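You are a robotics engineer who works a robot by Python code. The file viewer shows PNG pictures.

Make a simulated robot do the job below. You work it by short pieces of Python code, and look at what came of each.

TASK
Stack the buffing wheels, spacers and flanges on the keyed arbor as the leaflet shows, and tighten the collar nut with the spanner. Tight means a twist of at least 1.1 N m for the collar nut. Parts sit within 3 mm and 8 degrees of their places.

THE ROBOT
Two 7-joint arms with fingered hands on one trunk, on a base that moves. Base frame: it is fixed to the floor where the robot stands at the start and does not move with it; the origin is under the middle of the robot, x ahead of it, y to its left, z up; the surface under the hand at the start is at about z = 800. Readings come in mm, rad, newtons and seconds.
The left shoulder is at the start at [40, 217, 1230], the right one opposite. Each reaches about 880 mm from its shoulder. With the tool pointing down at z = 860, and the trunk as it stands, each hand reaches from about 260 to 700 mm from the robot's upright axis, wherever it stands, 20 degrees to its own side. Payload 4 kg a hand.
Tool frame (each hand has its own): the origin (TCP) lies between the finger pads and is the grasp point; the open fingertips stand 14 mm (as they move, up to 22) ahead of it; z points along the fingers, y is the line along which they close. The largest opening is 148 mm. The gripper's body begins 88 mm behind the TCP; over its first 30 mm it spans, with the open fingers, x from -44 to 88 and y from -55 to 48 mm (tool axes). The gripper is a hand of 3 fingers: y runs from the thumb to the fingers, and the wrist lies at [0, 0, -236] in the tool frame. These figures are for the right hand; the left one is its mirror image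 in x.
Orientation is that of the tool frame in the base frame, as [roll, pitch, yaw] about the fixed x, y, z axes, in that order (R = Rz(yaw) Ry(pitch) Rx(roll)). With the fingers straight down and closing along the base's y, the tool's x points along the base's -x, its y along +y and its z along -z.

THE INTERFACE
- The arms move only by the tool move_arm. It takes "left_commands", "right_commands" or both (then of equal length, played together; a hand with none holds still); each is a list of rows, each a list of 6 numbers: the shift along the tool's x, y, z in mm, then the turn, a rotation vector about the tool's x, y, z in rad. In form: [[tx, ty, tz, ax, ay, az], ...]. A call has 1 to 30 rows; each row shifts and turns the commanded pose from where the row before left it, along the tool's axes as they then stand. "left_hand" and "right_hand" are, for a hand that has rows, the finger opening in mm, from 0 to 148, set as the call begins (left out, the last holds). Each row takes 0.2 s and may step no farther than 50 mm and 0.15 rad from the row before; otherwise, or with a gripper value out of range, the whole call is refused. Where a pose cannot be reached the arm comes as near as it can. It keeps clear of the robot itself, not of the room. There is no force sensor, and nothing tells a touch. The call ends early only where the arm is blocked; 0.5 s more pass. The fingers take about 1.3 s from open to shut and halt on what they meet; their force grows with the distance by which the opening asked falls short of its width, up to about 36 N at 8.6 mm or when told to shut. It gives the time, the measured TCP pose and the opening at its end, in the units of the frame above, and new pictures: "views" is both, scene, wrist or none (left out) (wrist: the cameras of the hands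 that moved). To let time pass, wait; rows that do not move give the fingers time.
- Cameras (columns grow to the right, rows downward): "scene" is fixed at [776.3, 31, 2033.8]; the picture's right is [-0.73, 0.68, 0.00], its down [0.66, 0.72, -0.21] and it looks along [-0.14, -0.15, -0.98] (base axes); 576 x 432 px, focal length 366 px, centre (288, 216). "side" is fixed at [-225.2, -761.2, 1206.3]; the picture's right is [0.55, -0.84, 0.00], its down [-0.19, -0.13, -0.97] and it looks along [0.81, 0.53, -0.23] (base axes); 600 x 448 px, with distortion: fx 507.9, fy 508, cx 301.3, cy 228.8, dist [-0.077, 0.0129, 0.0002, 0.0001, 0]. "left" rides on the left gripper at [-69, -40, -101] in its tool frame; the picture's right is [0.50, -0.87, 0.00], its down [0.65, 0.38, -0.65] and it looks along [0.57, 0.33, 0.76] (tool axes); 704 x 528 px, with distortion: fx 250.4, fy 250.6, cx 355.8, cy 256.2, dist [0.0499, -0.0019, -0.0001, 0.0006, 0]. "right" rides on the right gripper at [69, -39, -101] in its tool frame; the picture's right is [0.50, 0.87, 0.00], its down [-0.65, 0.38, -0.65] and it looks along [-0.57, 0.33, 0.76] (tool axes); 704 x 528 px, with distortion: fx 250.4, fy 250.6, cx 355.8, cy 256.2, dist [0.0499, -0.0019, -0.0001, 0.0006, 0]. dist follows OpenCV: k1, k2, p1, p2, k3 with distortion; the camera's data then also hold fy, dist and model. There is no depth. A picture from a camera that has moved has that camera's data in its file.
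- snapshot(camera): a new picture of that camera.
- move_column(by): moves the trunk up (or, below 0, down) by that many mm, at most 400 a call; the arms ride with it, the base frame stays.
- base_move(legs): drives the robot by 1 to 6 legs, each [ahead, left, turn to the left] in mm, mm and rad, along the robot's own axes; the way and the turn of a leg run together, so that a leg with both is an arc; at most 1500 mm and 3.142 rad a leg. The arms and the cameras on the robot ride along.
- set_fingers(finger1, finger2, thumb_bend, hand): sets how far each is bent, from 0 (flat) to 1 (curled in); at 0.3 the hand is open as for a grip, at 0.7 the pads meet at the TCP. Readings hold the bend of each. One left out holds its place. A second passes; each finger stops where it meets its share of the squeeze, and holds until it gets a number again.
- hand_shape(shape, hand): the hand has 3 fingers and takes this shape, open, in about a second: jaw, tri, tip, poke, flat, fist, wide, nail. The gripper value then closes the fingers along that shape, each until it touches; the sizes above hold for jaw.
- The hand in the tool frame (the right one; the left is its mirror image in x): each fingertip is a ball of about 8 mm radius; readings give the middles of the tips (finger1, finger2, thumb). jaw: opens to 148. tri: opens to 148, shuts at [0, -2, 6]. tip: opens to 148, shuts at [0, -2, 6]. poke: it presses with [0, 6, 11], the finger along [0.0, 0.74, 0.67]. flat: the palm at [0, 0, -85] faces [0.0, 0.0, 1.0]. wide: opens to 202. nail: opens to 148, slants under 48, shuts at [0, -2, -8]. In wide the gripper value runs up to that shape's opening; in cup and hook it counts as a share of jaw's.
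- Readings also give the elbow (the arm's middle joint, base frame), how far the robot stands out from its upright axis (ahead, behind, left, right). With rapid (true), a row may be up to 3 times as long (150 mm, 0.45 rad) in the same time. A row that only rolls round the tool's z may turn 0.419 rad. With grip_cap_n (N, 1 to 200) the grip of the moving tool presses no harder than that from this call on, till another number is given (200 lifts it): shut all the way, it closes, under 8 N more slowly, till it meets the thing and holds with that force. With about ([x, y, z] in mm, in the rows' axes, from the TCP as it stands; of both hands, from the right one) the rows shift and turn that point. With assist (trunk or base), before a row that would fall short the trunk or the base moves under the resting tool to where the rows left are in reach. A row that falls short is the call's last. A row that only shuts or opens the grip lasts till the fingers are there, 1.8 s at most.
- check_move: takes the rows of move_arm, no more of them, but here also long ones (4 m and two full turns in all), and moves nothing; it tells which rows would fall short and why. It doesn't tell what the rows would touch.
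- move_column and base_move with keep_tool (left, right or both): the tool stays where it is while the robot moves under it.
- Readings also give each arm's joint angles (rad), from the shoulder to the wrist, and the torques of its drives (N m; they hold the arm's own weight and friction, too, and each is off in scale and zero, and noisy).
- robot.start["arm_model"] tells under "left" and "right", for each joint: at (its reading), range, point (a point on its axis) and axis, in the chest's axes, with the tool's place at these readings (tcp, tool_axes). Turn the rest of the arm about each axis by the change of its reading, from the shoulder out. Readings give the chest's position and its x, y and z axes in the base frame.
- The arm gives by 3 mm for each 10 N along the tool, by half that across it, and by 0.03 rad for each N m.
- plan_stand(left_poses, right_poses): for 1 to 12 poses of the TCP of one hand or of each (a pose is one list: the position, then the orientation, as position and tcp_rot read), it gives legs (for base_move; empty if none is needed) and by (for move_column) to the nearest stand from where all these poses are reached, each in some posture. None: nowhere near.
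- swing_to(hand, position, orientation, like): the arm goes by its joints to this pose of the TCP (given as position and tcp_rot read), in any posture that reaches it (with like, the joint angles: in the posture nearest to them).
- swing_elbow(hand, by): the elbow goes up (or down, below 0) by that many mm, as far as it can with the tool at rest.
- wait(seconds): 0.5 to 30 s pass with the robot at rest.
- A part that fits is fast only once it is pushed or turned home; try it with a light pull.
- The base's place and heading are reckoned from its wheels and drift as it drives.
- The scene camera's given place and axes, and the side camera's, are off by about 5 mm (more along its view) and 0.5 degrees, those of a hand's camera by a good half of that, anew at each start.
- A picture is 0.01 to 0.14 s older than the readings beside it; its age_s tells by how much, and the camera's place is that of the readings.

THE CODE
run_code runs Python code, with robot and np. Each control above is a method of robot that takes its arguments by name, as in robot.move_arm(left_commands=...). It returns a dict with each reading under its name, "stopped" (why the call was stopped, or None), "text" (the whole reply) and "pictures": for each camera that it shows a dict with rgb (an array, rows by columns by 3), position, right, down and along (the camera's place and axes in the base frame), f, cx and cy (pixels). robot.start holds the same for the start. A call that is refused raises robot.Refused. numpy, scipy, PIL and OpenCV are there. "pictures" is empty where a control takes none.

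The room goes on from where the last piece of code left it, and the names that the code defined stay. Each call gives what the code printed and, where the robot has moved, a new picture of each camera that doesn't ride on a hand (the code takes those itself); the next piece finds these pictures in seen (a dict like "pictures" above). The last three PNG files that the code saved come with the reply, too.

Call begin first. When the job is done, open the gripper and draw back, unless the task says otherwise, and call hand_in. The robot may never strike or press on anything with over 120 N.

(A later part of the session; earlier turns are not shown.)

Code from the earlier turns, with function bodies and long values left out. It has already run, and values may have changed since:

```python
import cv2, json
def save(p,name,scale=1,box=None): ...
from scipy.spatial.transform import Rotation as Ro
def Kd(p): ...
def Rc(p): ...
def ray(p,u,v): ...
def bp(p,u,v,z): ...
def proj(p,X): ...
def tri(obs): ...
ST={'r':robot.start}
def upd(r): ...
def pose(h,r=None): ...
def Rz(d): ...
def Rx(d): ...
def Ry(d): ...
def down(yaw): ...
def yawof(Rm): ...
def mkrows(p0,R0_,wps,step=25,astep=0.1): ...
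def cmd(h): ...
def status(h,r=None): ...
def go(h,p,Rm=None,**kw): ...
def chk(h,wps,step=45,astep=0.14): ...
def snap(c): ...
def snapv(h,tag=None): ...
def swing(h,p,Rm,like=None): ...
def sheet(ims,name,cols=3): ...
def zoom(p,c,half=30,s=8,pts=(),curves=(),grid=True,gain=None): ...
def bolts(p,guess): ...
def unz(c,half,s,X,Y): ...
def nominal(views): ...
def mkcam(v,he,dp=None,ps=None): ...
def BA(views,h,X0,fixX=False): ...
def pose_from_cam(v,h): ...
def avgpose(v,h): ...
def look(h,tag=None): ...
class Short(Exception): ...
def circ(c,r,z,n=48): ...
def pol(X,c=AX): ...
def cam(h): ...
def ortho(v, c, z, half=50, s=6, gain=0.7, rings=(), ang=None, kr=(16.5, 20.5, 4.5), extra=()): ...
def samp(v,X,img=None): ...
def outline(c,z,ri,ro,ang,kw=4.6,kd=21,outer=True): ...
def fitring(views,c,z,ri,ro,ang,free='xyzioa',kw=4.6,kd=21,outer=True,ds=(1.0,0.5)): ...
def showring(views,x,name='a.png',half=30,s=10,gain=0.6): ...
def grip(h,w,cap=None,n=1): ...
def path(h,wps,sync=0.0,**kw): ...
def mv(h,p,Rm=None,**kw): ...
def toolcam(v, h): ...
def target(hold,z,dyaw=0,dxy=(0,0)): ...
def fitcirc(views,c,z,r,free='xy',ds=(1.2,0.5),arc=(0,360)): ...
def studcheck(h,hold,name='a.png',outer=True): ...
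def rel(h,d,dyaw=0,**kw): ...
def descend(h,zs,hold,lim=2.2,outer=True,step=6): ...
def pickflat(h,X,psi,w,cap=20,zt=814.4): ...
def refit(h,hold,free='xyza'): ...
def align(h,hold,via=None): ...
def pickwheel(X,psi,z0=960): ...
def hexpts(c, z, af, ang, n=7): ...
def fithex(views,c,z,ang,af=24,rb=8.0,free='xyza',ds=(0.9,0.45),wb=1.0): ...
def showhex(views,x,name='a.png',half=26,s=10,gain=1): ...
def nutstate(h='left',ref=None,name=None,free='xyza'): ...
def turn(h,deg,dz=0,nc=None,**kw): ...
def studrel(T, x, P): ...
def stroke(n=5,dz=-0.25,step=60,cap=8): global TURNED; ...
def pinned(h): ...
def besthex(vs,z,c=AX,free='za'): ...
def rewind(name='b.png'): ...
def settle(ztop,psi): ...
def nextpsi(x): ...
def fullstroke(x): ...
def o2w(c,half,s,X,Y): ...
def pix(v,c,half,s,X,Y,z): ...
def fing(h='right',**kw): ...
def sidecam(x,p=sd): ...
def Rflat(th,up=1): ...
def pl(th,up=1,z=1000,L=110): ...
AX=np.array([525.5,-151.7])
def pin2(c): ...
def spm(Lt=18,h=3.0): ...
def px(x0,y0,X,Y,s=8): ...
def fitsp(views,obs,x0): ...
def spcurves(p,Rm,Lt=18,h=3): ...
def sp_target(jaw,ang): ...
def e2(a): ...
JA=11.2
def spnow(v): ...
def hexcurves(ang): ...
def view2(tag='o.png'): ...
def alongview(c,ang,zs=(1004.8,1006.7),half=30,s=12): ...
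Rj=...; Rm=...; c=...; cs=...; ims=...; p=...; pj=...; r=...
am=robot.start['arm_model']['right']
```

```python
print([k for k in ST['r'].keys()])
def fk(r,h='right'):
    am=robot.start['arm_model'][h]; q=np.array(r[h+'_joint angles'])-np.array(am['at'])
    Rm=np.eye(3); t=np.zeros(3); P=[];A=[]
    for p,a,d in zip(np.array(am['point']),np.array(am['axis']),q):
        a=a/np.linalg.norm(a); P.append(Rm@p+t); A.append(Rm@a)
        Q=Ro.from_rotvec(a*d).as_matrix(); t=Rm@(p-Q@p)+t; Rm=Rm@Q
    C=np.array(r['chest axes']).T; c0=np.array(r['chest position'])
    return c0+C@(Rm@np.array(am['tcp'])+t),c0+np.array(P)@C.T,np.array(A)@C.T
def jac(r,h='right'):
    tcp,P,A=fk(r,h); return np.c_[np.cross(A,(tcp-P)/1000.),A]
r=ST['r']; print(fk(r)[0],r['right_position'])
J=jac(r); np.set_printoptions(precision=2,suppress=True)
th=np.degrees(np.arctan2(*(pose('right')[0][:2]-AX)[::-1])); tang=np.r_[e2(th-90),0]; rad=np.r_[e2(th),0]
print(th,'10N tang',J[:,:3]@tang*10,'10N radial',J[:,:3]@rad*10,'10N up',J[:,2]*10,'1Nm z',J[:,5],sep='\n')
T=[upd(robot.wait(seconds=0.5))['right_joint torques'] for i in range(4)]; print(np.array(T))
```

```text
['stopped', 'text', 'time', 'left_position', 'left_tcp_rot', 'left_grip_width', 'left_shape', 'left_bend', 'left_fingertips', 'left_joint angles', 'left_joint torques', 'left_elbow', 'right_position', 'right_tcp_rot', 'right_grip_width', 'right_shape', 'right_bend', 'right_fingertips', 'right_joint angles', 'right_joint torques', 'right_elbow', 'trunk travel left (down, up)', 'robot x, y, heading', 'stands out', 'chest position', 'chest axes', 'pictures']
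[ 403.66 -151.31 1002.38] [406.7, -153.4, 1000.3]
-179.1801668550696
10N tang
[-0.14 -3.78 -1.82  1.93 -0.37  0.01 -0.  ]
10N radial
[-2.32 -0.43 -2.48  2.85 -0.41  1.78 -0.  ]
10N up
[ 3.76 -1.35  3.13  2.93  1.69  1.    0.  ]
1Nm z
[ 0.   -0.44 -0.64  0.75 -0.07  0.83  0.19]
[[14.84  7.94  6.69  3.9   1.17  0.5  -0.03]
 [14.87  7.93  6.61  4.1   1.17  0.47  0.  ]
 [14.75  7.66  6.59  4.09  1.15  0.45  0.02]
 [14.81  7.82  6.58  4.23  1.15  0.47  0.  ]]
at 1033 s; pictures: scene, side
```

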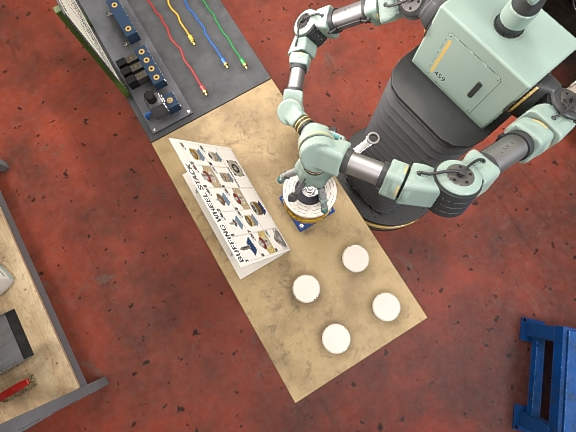

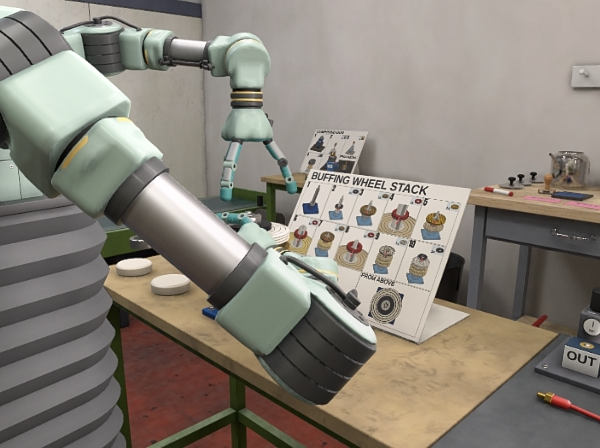

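```python
mv('left',np.r_[AX,1072],down(41.2),quiet=True)
p,Rm=cmd('right'); go('right',p+np.r_[0.6*e2(JA-0.5),-0.8],Rm,step=1.5)
PB,RB=cmd('right')
def about(p,Rm,deg,dz=0):
    Q=Rz(deg); return np.r_[AX,0]+Q@(p-np.r_[AX,0])+[0,0,dz],Q@Rm
def screw(r):
    J=jac(r); tcp=pose('right',r)[0]; w=np.array([0,0,-1.]); v=np.cross(w,(tcp-np.r_[AX,tcp[2]])/1000)
    W=np.diag([1,1,1,1,2,2,2.])  # wrist joints have less friction
    return W@np.linalg.pinv((J@W[:,:]).T if False else (J.T@W))@np.r_[v,w]
LOG=[]
def rec(a,pic=True):
    r=ST['r']; T=np.array(r['right_joint torques'])
    c=cam('left') if pic else None; T2=np.array(ST['r']['right_joint torques'])
    pm,Rmm=pose('right'); th=np.degrees(np.arctan2(*(pm[:2]-AX)[::-1]))%360
    LOG.append(dict(a=a,T=(T+T2)/2,r={k:v for k,v in ST['r'].items() if k!='pictures'},c=c,th=th))
    qd=screw(ST['r']); T0=LOG[0]['T']
    print(f"a={a} th={th:.1f} yaw={yawof(Rmm):.1f} z={pm[2]:.1f} T={(T+T2)/2} tau~{qd@((T+T2)/2-T0):.2f} tips={ST['r']['right_fingertips']}")
    return c
rec(0); print(screw(ST['r']))
for a in (3,6,9):
    path('right',[about(PB,RB,-k) for k in np.arange(a-2,a+.1,1)],tol=8,atol=4,quiet=True); rec(a)
def nutims(Ls,half=34,s=6): return [ortho(l['c'],AX,1006,half,s,gain=1.3) for l in Ls]
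sheet(nutims(LOG[-4:],40,9),'o.png',2)
```

```text
right t=1033.9 p=[ 407.5 -153.   998.1] yaw=-5.2 tilt=100.7 w=14.4 q=[0.459, 0.78, -0.845, 1.74, -0.675, 1.0, 1.035] stop=None
   err [0.13 1.7  0.34] [-0.05  0.18  0.22]
a=0 th=180.6 yaw=-5.2 z=997.9 T=[14.91  8.15  6.93  3.78  1.08  0.35 -0.01] tau~0.00 tips=[[24.1, 10.3, 6.1], [-21.5, 11.3, 5.4], [-0.6, -6.5, 3.4]]
[-0.52  0.1   0.05  0.95  0.67 -1.96  0.18]
a=3 th=178.8 yaw=-8.0 z=998.0 T=[15.11  6.88  6.52  4.4   0.98  0.17 -0.04] tau~0.68 tips=[[22.6, 12.5, 5.1], [-21.5, 11.3, 5.4], [-0.6, -6.5, 3.4]]
a=6 th=176.7 yaw=-11.2 z=998.7 T=[14.46  5.96  6.31  5.02  0.9  -0.12  0.07] tau~2.13 tips=[[22.5, 11.1, 6.5], [-21.2, 11.9, 5.3], [0.2, -5.1, 3.6]]
a=9 th=173.9 yaw=-14.1 z=998.6 T=[14.13  5.86  5.78  5.24  0.73 -0.15  0.03] tau~2.53 tips=[[22.5, 11.1, 6.5], [-21.2, 11.9, 5.3], [0.2, -5.1, 3.6]]
at 1039 s; pictures: scene, side, o.png
```

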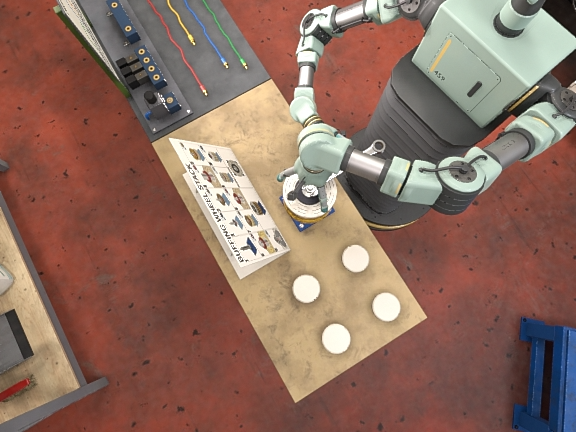

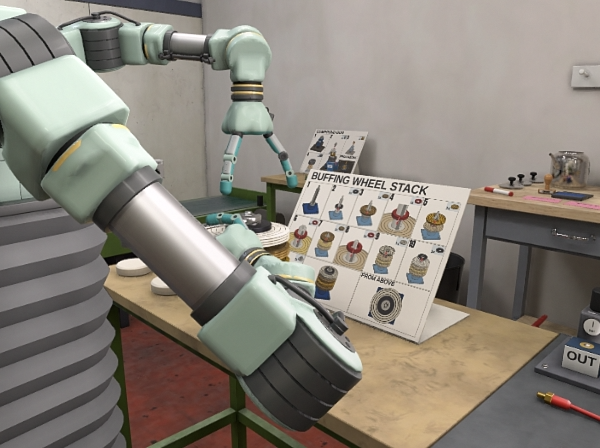

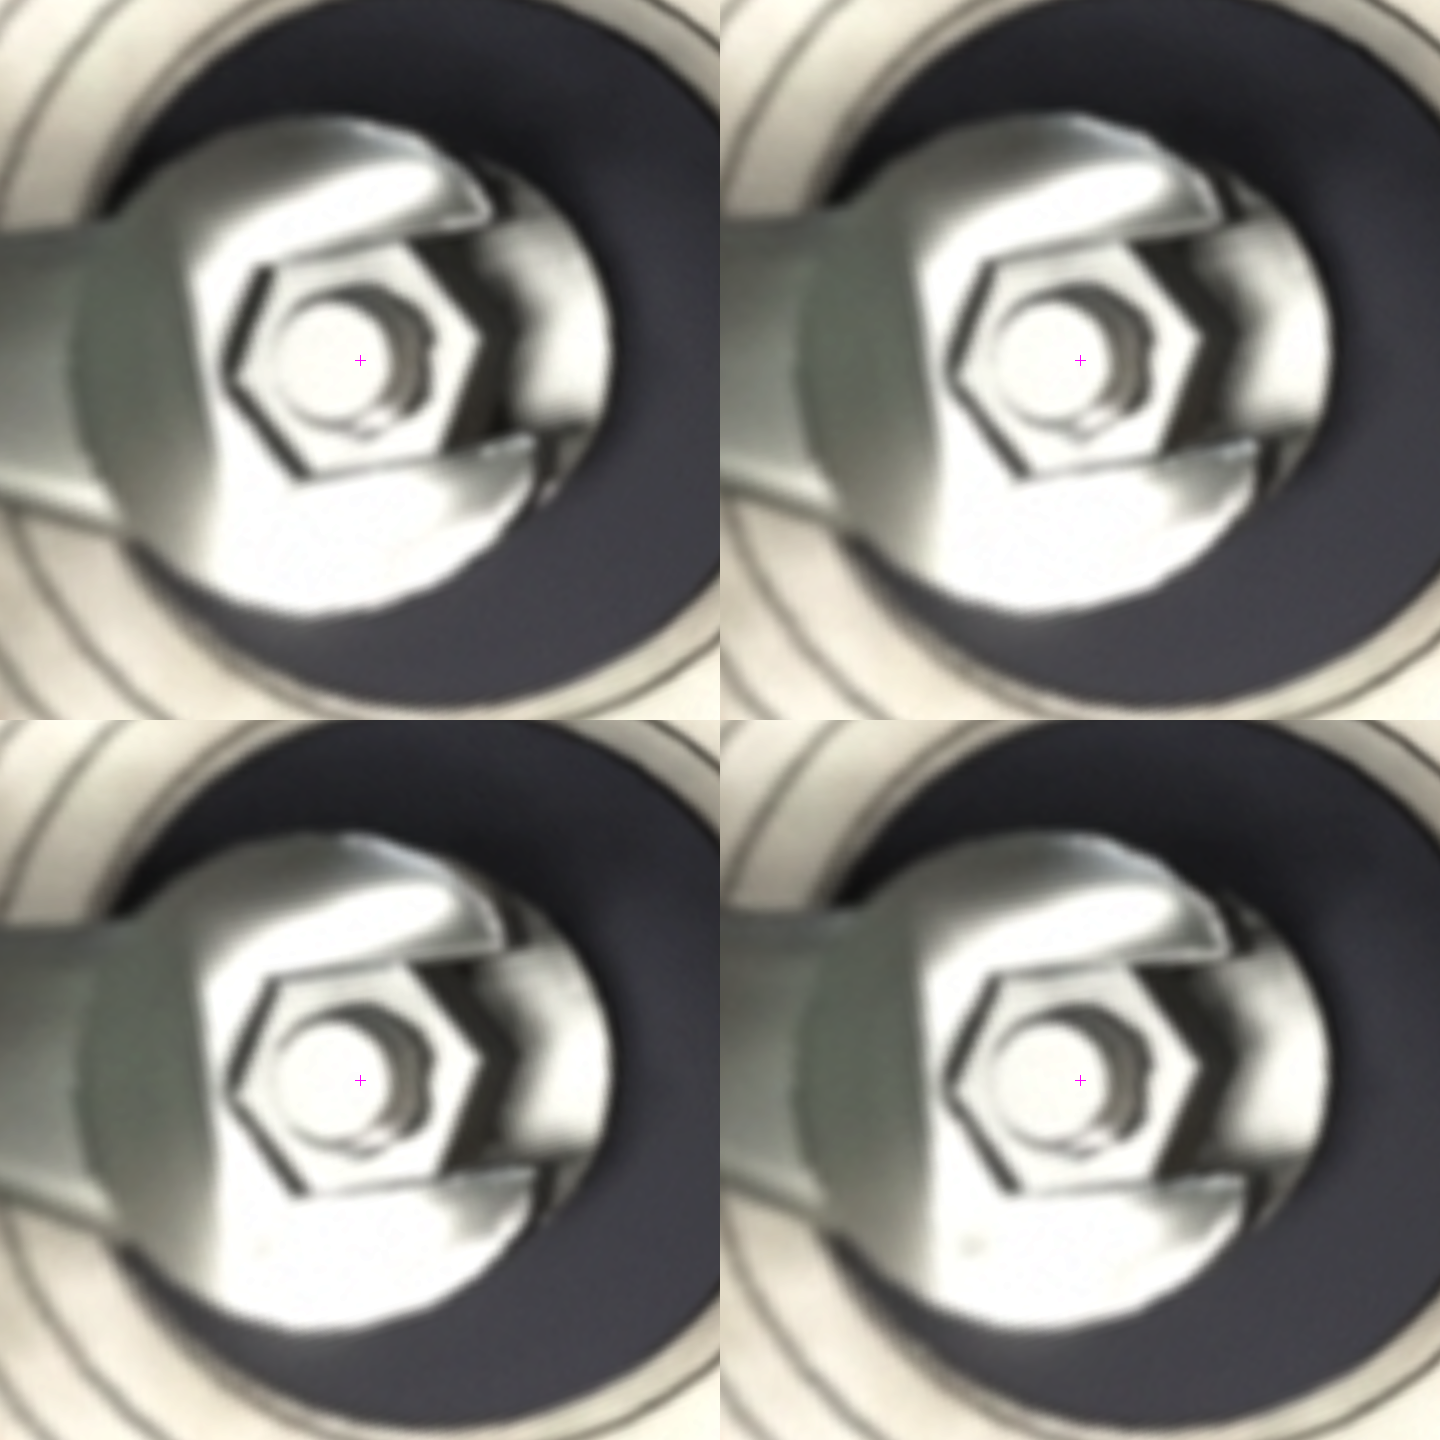

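```python
th0=np.degrees(np.arctan2(*(PB[:2]-AX)[::-1]))%360; print(th0)
def nutang(l,guess):
    best=None
    c=l['c']; im=cv2.GaussianBlur(np.sqrt(c['rgb']/255.).astype(np.float32),(0,0),0.6)
    for g in (guess-3,guess,guess+3):
        x=fithex([c],AX,1006.7,g,free='xya',wb=0); P,N=hexpts(x[:2],x[2],24,x[3])
        sc_=np.mean(np.linalg.norm(samp(c,P+N*.5,im)-samp(c,P-N*.5,im),axis=1)**0.6)
        if best is None or sc_>best[0]: best=(sc_,x)
    return best[1][3]
def summ(Ls):
    for l in Ls:
        if 'na' not in l: l['na']=nutang(l,summ.last)
        summ.last=l['na']
        J=jac(l['r']); t=np.r_[e2(l['th']-90),0]; k=J[:,:3]@t
        print(f"a={l['a']} lag={np.radians(l['th']-(th0-l['a']))*118:.1f}mm nut={l['na']:.1f} T={l['T']} k={k*10} q={l['r']['right_joint angles']}")
summ.last=40
summ(LOG)
for a in (12,15):
    path('right',[about(PB,RB,-k) for k in np.arange(a-2,a+.1,1)],tol=10,atol=4,quiet=True); rec(a)
summ(LOG[-2:])
sheet(nutims(LOG[-2:],40,9),'o.png',2)
r=cam('right'); cs=spcurves(*spnow(r),19.2,3.7); zoom(r,(400,190),(190,190),3,curves=[proj(r,c) for c in cs]).save('r.png')
```

```text
181.45664992498982
a=0 lag=-1.7mm nut=39.4 T=[14.91  8.15  6.93  3.78  1.08  0.35 -0.01] k=[-0.14 -3.8  -1.82  1.93 -0.37  0.   -0.  ] q=[0.459, 0.78, -0.845, 1.738, -0.677, 1.002, 1.033]
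a=3 lag=0.7mm nut=39.4 T=[15.11  6.88  6.52  4.4   0.98  0.17 -0.04] k=[-0.06 -3.7  -1.84  1.85 -0.35  0.05 -0.  ] q=[0.424, 0.78, -0.827, 1.785, -0.658, 0.906, 1.049]
a=6 lag=2.6mm nut=37.0 T=[14.46  5.96  6.31  5.02  0.9  -0.12  0.07] k=[ 0.02 -3.6  -1.83  1.74 -0.33  0.08 -0.  ] q=[0.393, 0.777, -0.813, 1.824, -0.642, 0.822, 1.063]
a=9 lag=2.9mm nut=35.9 T=[14.13  5.86  5.78  5.24  0.73 -0.15  0.03] k=[ 0.13 -3.48 -1.79  1.57 -0.3   0.1  -0.  ] q=[0.36, 0.771, -0.801, 1.873, -0.63, 0.719, 1.08]
a=12 th=170.9 yaw=-17.4 z=997.8 T=[13.91  5.58  5.55  5.48  0.61 -0.29 -0.03] tau~3.14 tips=[[23.4, 12.0, 5.2], [-21.2, 11.9, 5.3], [0.2, -5.1, 3.6]]
a=15 th=168.9 yaw=-20.2 z=998.0 T=[13.66  4.28  5.28  5.67  0.48 -0.39 -0.04] tau~3.94 tips=[[23.4, 12.0, 5.2], [-21.2, 11.9, 5.3], [0.2, -5.1, 3.6]]
a=12 lag=2.9mm nut=32.3 T=[13.91  5.58  5.55  5.48  0.61 -0.29 -0.03] k=[ 0.26 -3.36 -1.73  1.4  -0.27  0.11 -0.  ] q=[0.326, 0.761, -0.789, 1.911, -0.618, 0.628, 1.093]
a=15 lag=5.1mm nut=31.3 T=[13.66  4.28  5.28  5.67  0.48 -0.39 -0.04] k=[ 0.33 -3.26 -1.71  1.25 -0.24  0.14 -0.  ] q=[0.302, 0.749, -0.784, 1.948, -0.611, 0.538, 1.107]
at 1043 s; pictures: scene, side, o.png, r.png
```

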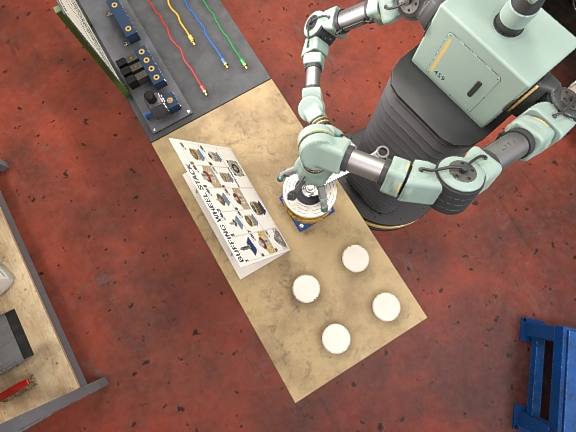

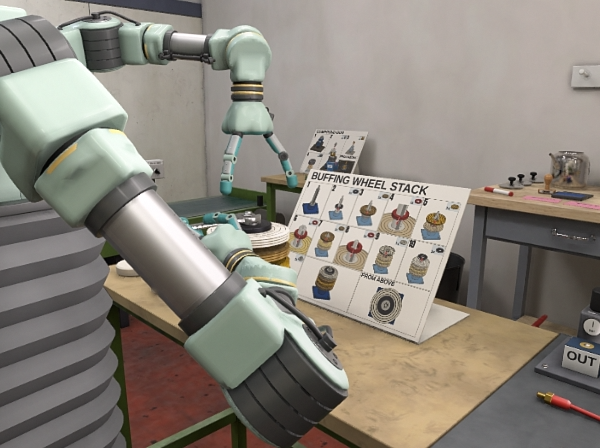

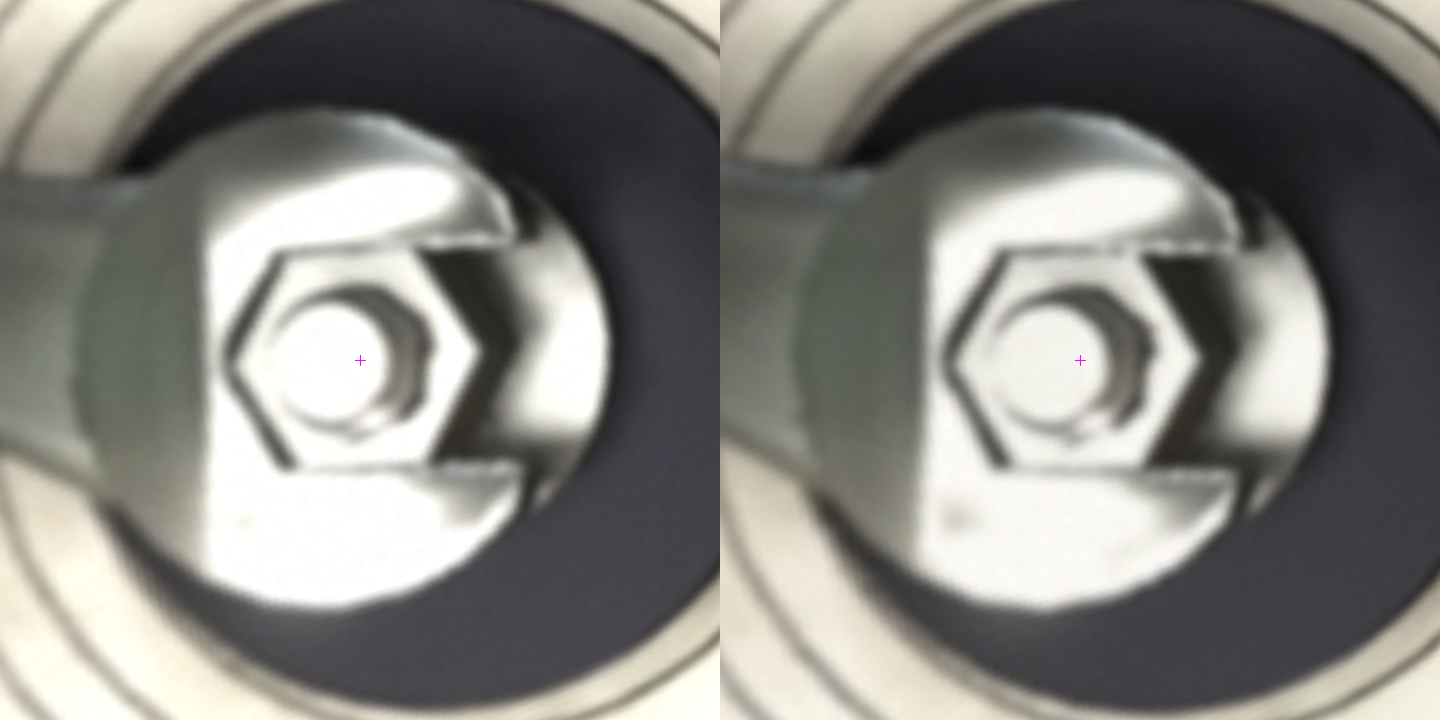

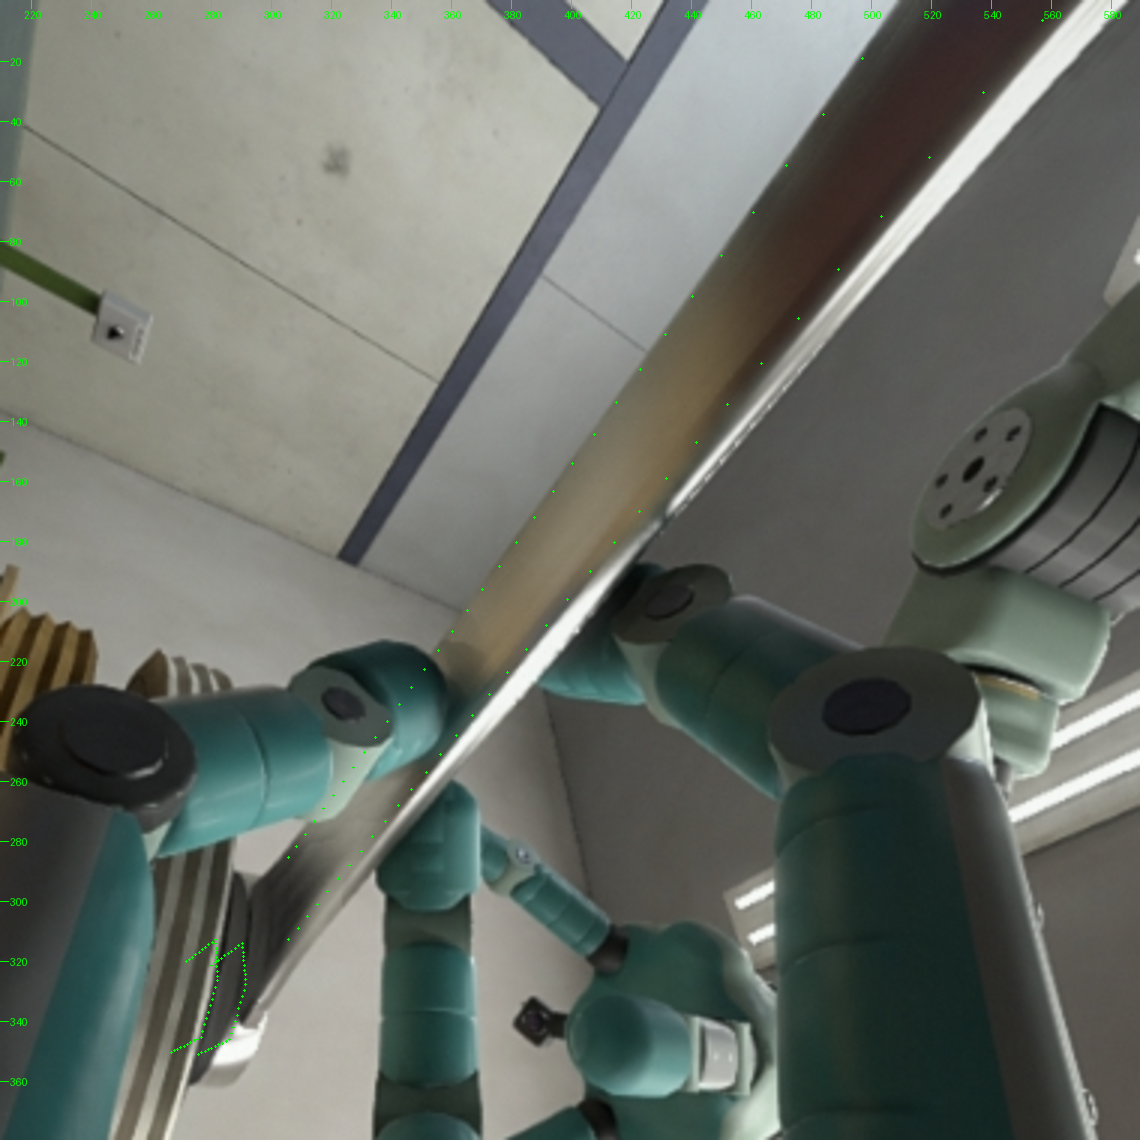

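```python
for a in (17,19,21,23):
    path('right',[about(PB,RB,-k) for k in np.arange(a-1,a+.1,1)],tol=14,atol=5,quiet=True); rec(a); summ(LOG[-1:])
    l=LOG[-1]
    if np.radians(l['th']-(th0-a))*118>9 or l['T'][1]<0.3: break
sheet(nutims(LOG[-2:],40,9),'o.png',2)
r=cam('right'); cs=spcurves(*spnow(r),19.2,3.7); zoom(r,(400,190),(190,190),3,curves=[proj(r,c) for c in cs]).save('r.png')
```

```text
a=17 th=166.2 yaw=-22.2 z=997.3 T=[13.3   3.69  4.77  5.98  0.37 -0.17 -0.05] tau~4.14 tips=[[23.4, 12.0, 5.2], [-21.2, 11.9, 5.3], [0.2, -5.1, 3.6]]
a=17 lag=3.5mm nut=28.3 T=[13.3   3.69  4.77  5.98  0.37 -0.17 -0.05] k=[ 0.45 -3.14 -1.65  1.06 -0.22  0.11 -0.  ] q=[0.278, 0.731, -0.773, 1.967, -0.606, 0.483, 1.107]
a=19 th=164.7 yaw=-24.1 z=996.2 T=[13.09  2.94  4.93  6.11  0.27 -0.29 -0.02] tau~4.89 tips=[[23.4, 12.0, 5.2], [-21.2, 11.9, 5.3], [-0.3, -4.9, 2.1]]
a=19 lag=4.7mm nut=27.5 T=[13.09  2.94  4.93  6.11  0.27 -0.29 -0.02] k=[ 0.5  -3.07 -1.64  0.95 -0.19  0.14 -0.  ] q=[0.262, 0.719, -0.771, 1.99, -0.604, 0.421, 1.114]
a=21 th=162.8 yaw=-26.2 z=997.0 T=[13.49  2.78  5.36  5.6   0.31 -0.43 -0.04] tau~4.87 tips=[[23.4, 12.0, 5.2], [-21.2, 11.9, 5.3], [-0.3, -4.9, 2.1]]
a=21 lag=4.8mm nut=27.7 T=[13.49  2.78  5.36  5.6   0.31 -0.43 -0.04] k=[ 0.58 -2.99 -1.59  0.82 -0.17  0.14 -0.  ] q=[0.246, 0.705, -0.768, 2.009, -0.6, 0.363, 1.117]
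a=23 th=160.9 yaw=-28.0 z=996.7 T=[13.82  2.83  4.71  5.43  0.16 -0.55 -0.04] tau~5.02 tips=[[23.4, 12.0, 5.2], [-21.2, 11.9, 5.3], [0.6, -3.6, 2.2]]
a=23 lag=5.0mm nut=23.9 T=[13.82  2.83  4.71  5.43  0.16 -0.55 -0.04] k=[ 0.66 -2.92 -1.54  0.69 -0.14  0.15 -0.  ] q=[0.23, 0.691, -0.766, 2.026, -0.602, 0.305, 1.119]
at 1049 s; pictures: scene, side, o.png, r.png
```

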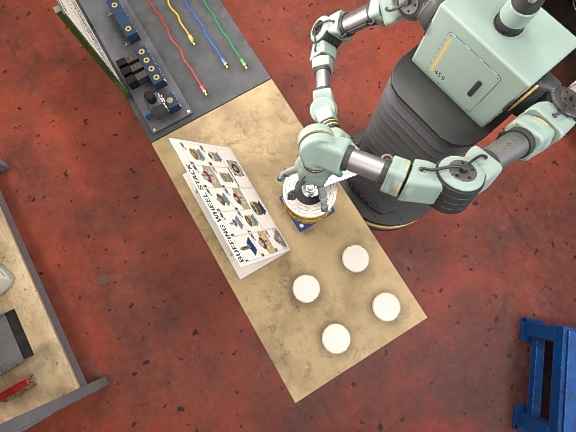

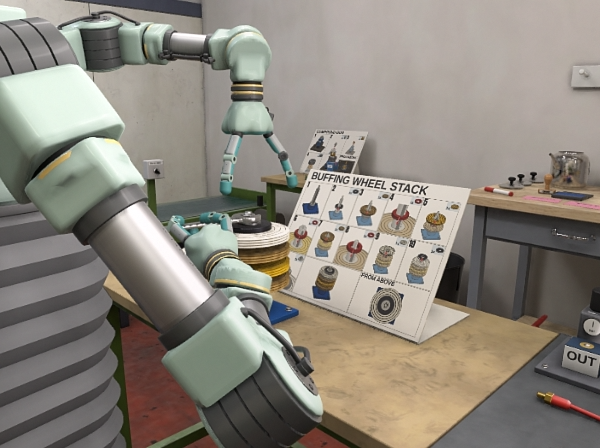

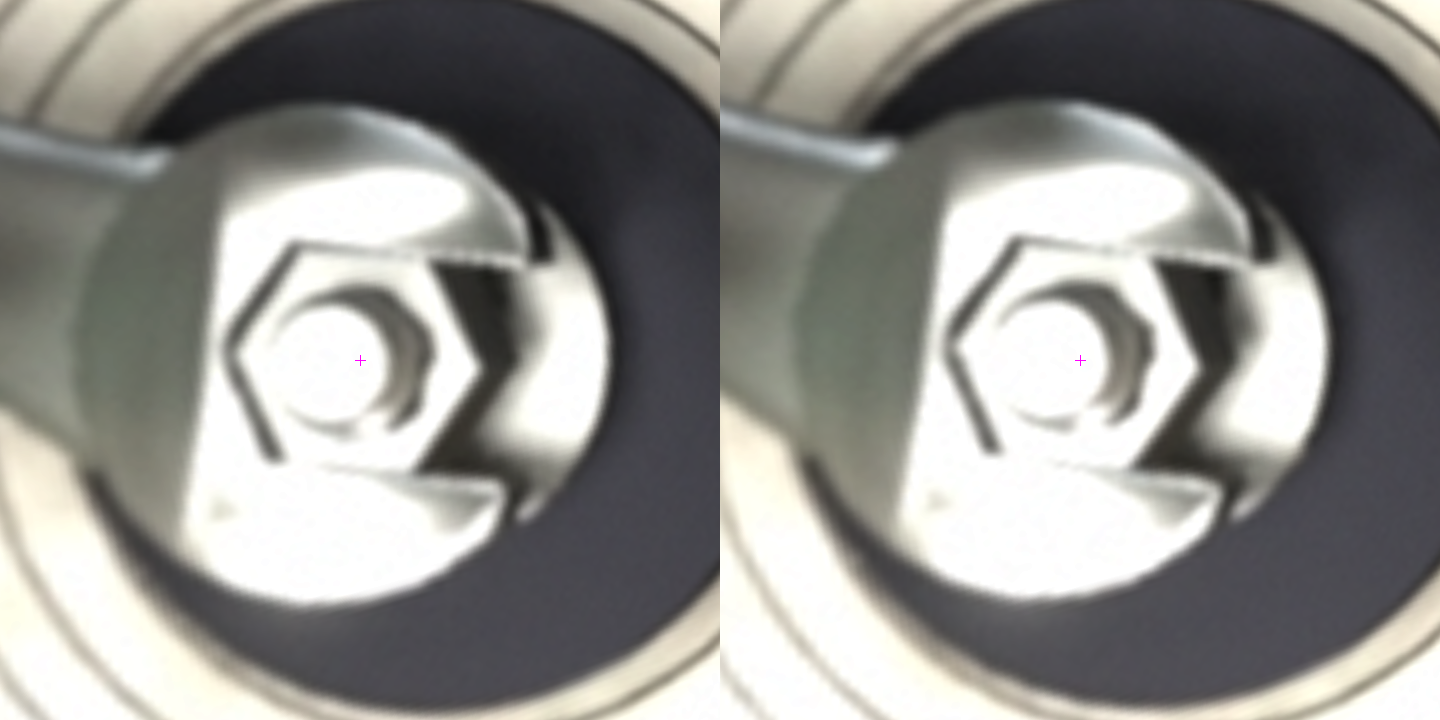

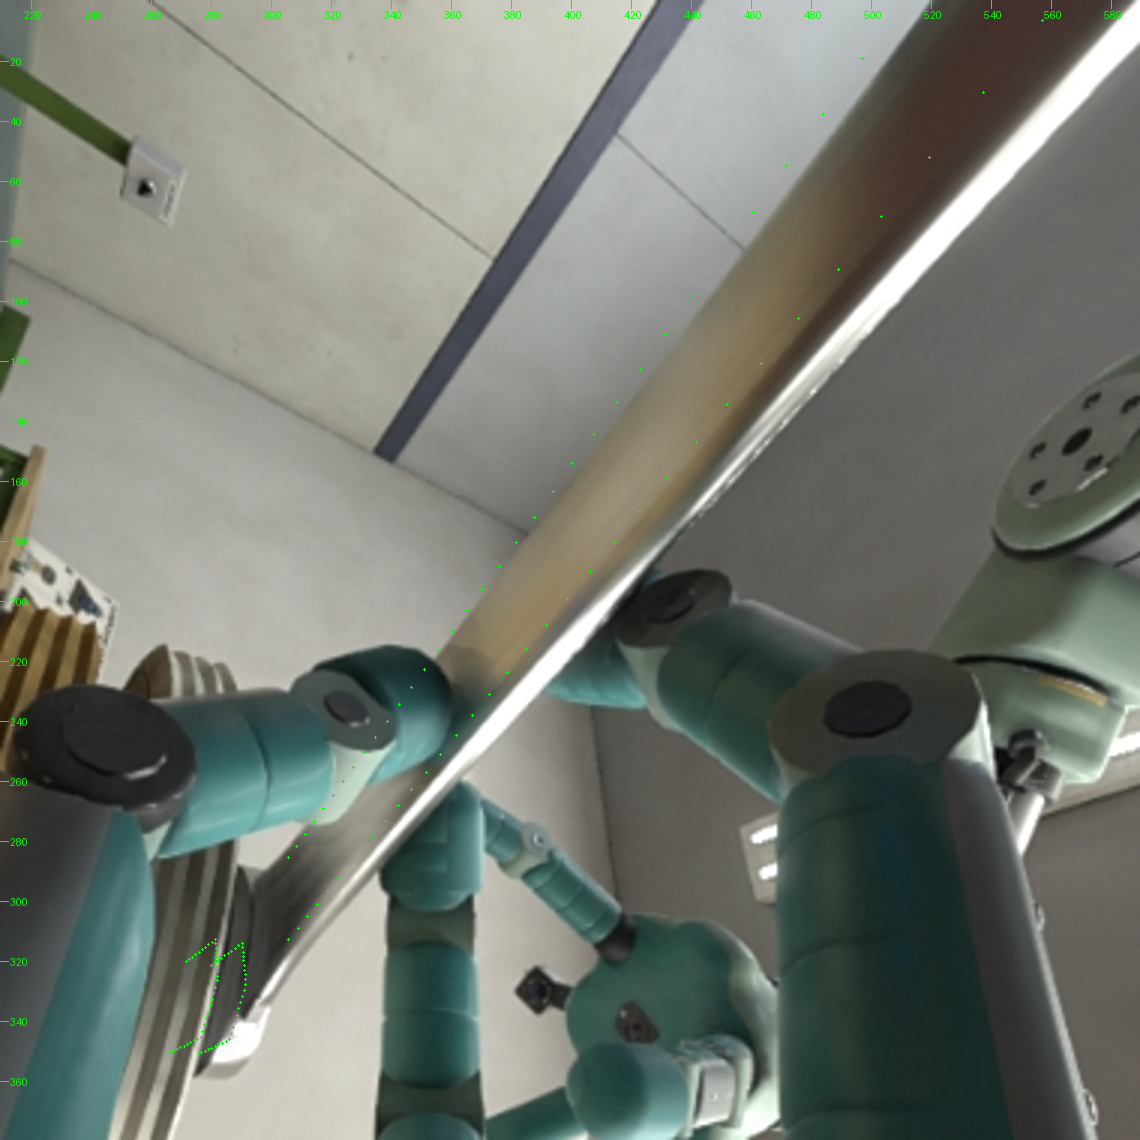

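```python
def rec2(a):
    Ts=[np.array(ST['r']['right_joint torques'])]+[np.array(upd(robot.wait(seconds=0.5))['right_joint torques']) for i in range(2)]
    pm,Rmm=pose('right'); th=np.degrees(np.arctan2(*(pm[:2]-AX)[::-1]))%360
    LOG.append(dict(a=a,T=np.mean(Ts[1:],0),r={k:v for k,v in ST['r'].items() if k!='pictures'},c=None,th=th))
    print(f"a={a} lag={np.radians(th-(th0-a))*118:.1f} yaw={yawof(Rmm):.1f} z={pm[2]:.1f} T={LOG[-1]['T']} q={ST['r']['right_joint angles']} tips={ST['r']['right_fingertips']}")
rec2(23)
for a in (22,21,20,19,18,17,18,19,20):
    path('right',[about(PB,RB,-a)],tol=14,atol=5,quiet=True,step=1.2); rec2(a)
c=cam('left'); r=cam('right'); cs=spcurves(*spnow(r),19.2,3.7)
sheet([ortho(c,AX,1006,40,9,gain=1.3),zoom(r,(400,190),(180,180),2,curves=[proj(r,k) for k in cs])],'o.png',2)
save(c,'l.png',1.5)
```

```text
a=23 lag=5.0 yaw=-28.0 z=996.6 T=[13.88  2.98  4.65  5.71  0.14 -0.48 -0.04] q=[0.23, 0.691, -0.766, 2.026, -0.602, 0.305, 1.119] tips=[[23.4, 12.0, 5.2], [-21.2, 11.9, 5.3], [0.6, -3.6, 2.2]]
a=22 lag=4.6 yaw=-27.4 z=997.2 T=[13.83  4.05  5.42  5.78  0.3  -0.32  0.  ] q=[0.236, 0.696, -0.766, 2.021, -0.599, 0.328, 1.119] tips=[[23.4, 12.0, 5.2], [-21.2, 11.9, 5.3], [0.3, -5.3, 2.4]]
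a=21 lag=2.8 yaw=-26.4 z=996.8 T=[12.98  4.63  5.08  5.67  0.28 -0.14 -0.03] q=[0.244, 0.702, -0.77, 2.012, -0.6, 0.351, 1.115] tips=[[23.4, 12.0, 5.2], [-21.2, 11.9, 5.3], [0.3, -5.3, 2.4]]
a=20 lag=1.7 yaw=-25.5 z=997.4 T=[13.1   5.22  5.37  5.69  0.35  0.07 -0.01] q=[0.255, 0.707, -0.773, 2.004, -0.599, 0.375, 1.115] tips=[[23.0, 12.3, 6.1], [-21.2, 11.9, 5.3], [0.3, -5.3, 2.4]]
a=19 lag=-0.5 yaw=-24.7 z=997.2 T=[13.02  6.45  5.95  5.85  0.44  0.16  0.  ] q=[0.262, 0.712, -0.775, 1.995, -0.599, 0.401, 1.114] tips=[[23.0, 12.3, 6.1], [-21.2, 11.9, 5.3], [0.3, -5.3, 2.4]]
a=18 lag=0.4 yaw=-23.8 z=997.3 T=[12.68  6.76  5.76  5.6   0.46  0.18 -0.01] q=[0.272, 0.723, -0.778, 1.984, -0.599, 0.433, 1.11] tips=[[23.0, 12.3, 6.1], [-21.2, 11.9, 5.3], [-0.3, -4.8, 3.0]]
a=17 lag=-0.1 yaw=-22.6 z=998.6 T=[12.78  6.14  5.78  6.04  0.47  0.36 -0.01] q=[0.284, 0.733, -0.784, 1.979, -0.6, 0.456, 1.114] tips=[[23.0, 12.3, 6.1], [-21.2, 11.9, 5.3], [-0.3, -4.8, 3.0]]
a=18 lag=1.0 yaw=-23.2 z=999.6 T=[13.12  6.26  5.92  5.31  0.49  0.15  0.01] q=[0.279, 0.728, -0.784, 1.984, -0.599, 0.436, 1.115] tips=[[23.0, 12.3, 6.1], [-21.2, 11.9, 5.3], [-0.3, -4.8, 3.0]]
a=19 lag=0.4 yaw=-24.4 z=998.7 T=[12.94  6.05  6.1   5.16  0.46  0.01 -0.  ] q=[0.269, 0.717, -0.78, 1.995, -0.597, 0.405, 1.114] tips=[[23.0, 12.3, 6.1], [-21.2, 11.9, 5.3], [-0.3, -4.8, 3.0]]
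a=20 lag=1.3 yaw=-25.9 z=999.0 T=[12.99  5.13  5.27  5.65  0.33  0.01  0.  ] q=[0.258, 0.712, -0.778, 2.007, -0.595, 0.37, 1.119] tips=[[23.0, 12.3, 6.1], [-21.2, 11.9, 5.3], [-0.3, -4.8, 3.0]]
at 1067 s; pictures: scene, side, o.png, l.png
```

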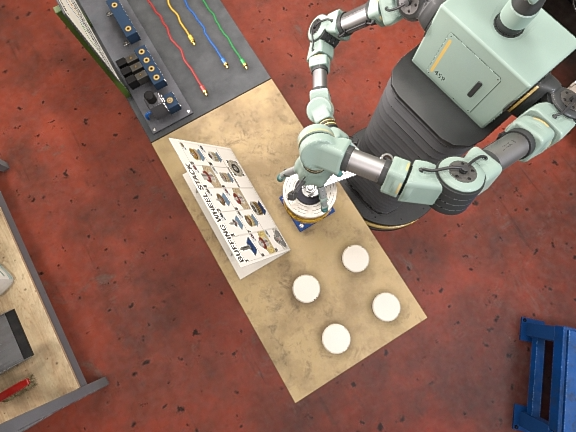

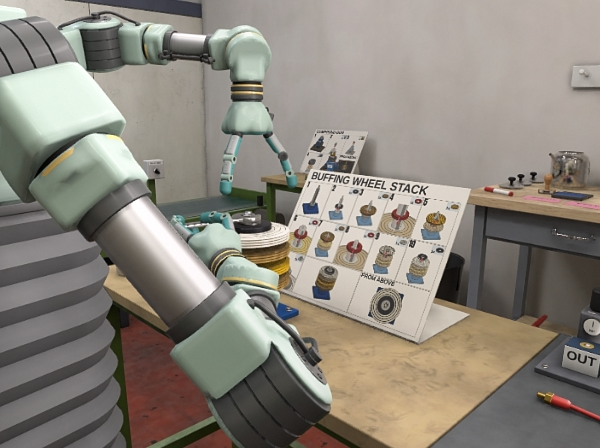

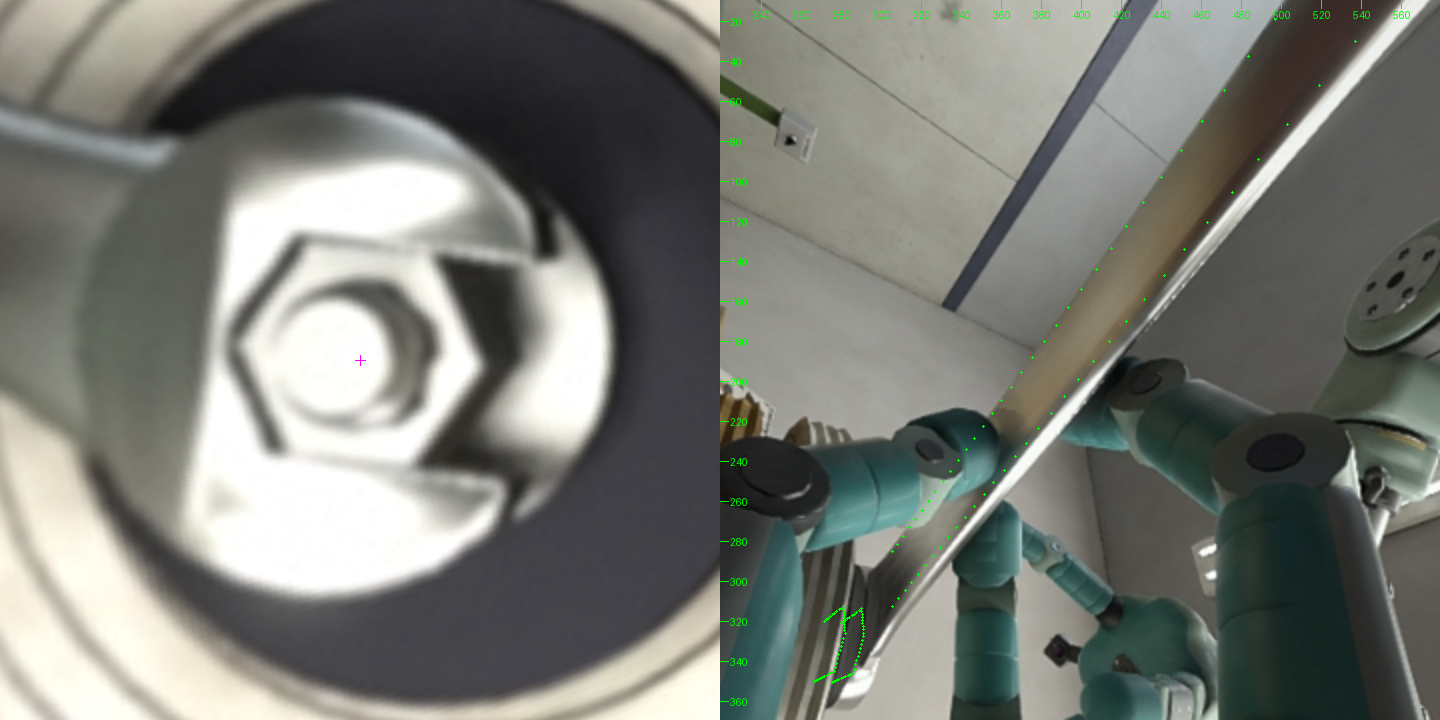

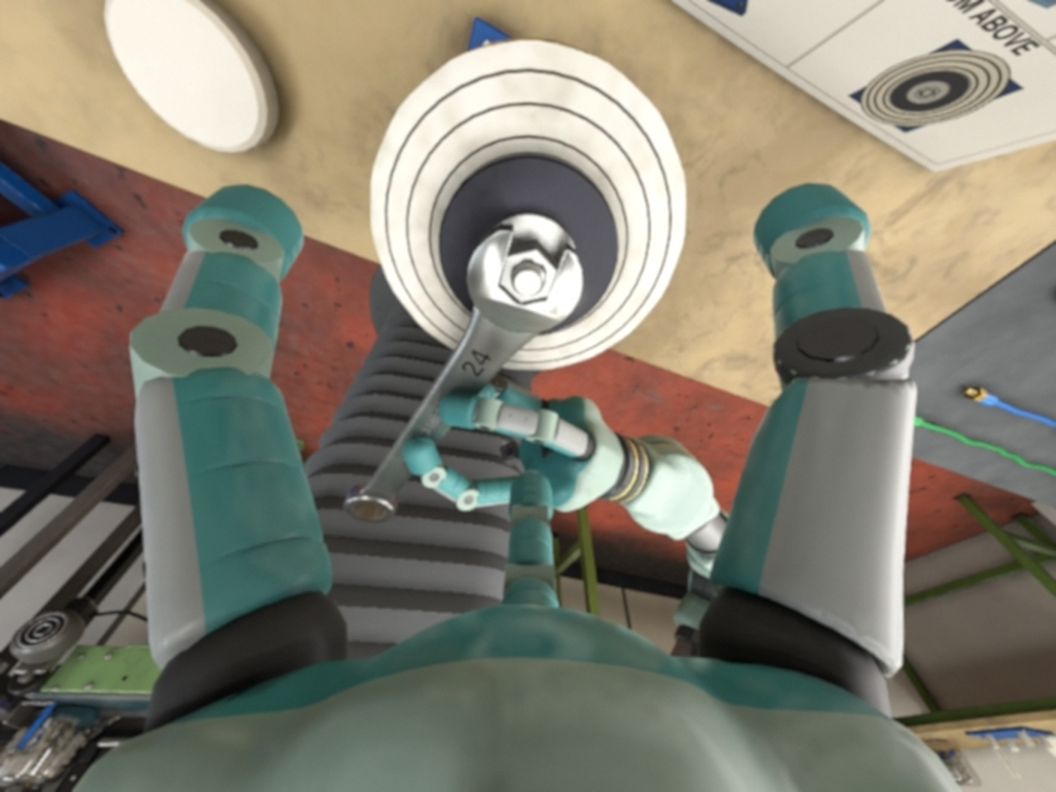

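```python
def base2(th): return 6.2+0.11*(th-163)
ims=[]
last=20
for a in (23,25,27,29):
    path('right',[about(PB,RB,-k) for k in np.arange(last+1,a+.1,1)],tol=14,atol=5,quiet=True); rec(a); summ(LOG[-1:]); last=a
    l=LOG[-1]; J=jac(l['r']); k=(J[:,:3]@np.r_[e2(l['th']-90),0])[1]
    F=(l['T'][1]-base2(l['th']))/k; print('   F',F)
    r=cam('right'); cs=spcurves(*spnow(r),19.2,3.7); ims.append(zoom(r,(400,190),(180,180),2,curves=[proj(r,k) for k in cs]))
    if F>17: break
sheet(nutims(LOG[-2:],40,9),'o.png',2); sheet(ims,'r.png',2); save(LOG[-1]['c'],'l.png',1.5)
```

```text
a=23 th=161.0 yaw=-28.4 z=998.0 T=[13.09  2.1   4.42  6.37  0.15 -0.15 -0.01] tau~5.45 tips=[[21.9, 12.8, 4.9], [-21.2, 11.9, 5.3], [0.2, -4.8, 2.3]]
a=23 lag=5.2mm nut=23.1 T=[13.09  2.1   4.42  6.37  0.15 -0.15 -0.01] k=[ 0.65 -2.92 -1.53  0.69 -0.14  0.16 -0.  ] q=[0.236, 0.696, -0.773, 2.033, -0.592, 0.293, 1.124]
   F 13.246717320240803
a=25 th=159.3 yaw=-29.9 z=998.2 T=[13.39  1.98  4.48  6.22  0.09 -0.22 -0.03] tau~5.57 tips=[[21.9, 12.8, 4.9], [-21.2, 11.9, 5.3], [-0.3, -4.5, 1.7]]
a=25 lag=5.8mm nut=21.0 T=[13.39  1.98  4.48  6.22  0.09 -0.22 -0.03] k=[ 0.71 -2.85 -1.47  0.56 -0.12  0.15 -0.  ] q=[0.227, 0.682, -0.777, 2.049, -0.592, 0.243, 1.127]
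   F 13.330678596883685
a=27 th=158.0 yaw=-32.4 z=998.1 T=[13.13  1.42  3.98  6.36  0.07 -0.04 -0.03] tau~5.97 tips=[[22.8, 12.6, 5.0], [-21.2, 11.9, 5.3], [-0.3, -4.5, 1.7]]
a=27 lag=7.2mm nut=20.2 T=[13.13  1.42  3.98  6.36  0.07 -0.04 -0.03] k=[ 0.77 -2.79 -1.46  0.45 -0.09  0.19 -0.  ] q=[0.209, 0.663, -0.775, 2.065, -0.59, 0.183, 1.129]
   F 15.174883488682601
a=29 th=155.6 yaw=-34.2 z=995.6 T=[13.33  1.52  4.65  5.78 -0.02 -0.37 -0.04] tau~6.24 tips=[[22.8, 12.6, 5.0], [-21.2, 11.9, 5.3], [-0.3, -4.5, 1.7]]
a=29 lag=6.5mm nut=18.6 T=[13.33  1.52  4.65  5.78 -0.02 -0.37 -0.04] k=[ 0.86 -2.71 -1.38  0.29 -0.06  0.18 -0.  ] q=[0.197, 0.641, -0.777, 2.077, -0.592, 0.127, 1.127]
   F 14.318487608424633
at 1075 s; pictures: scene, side, o.png, r.png, l.png
```

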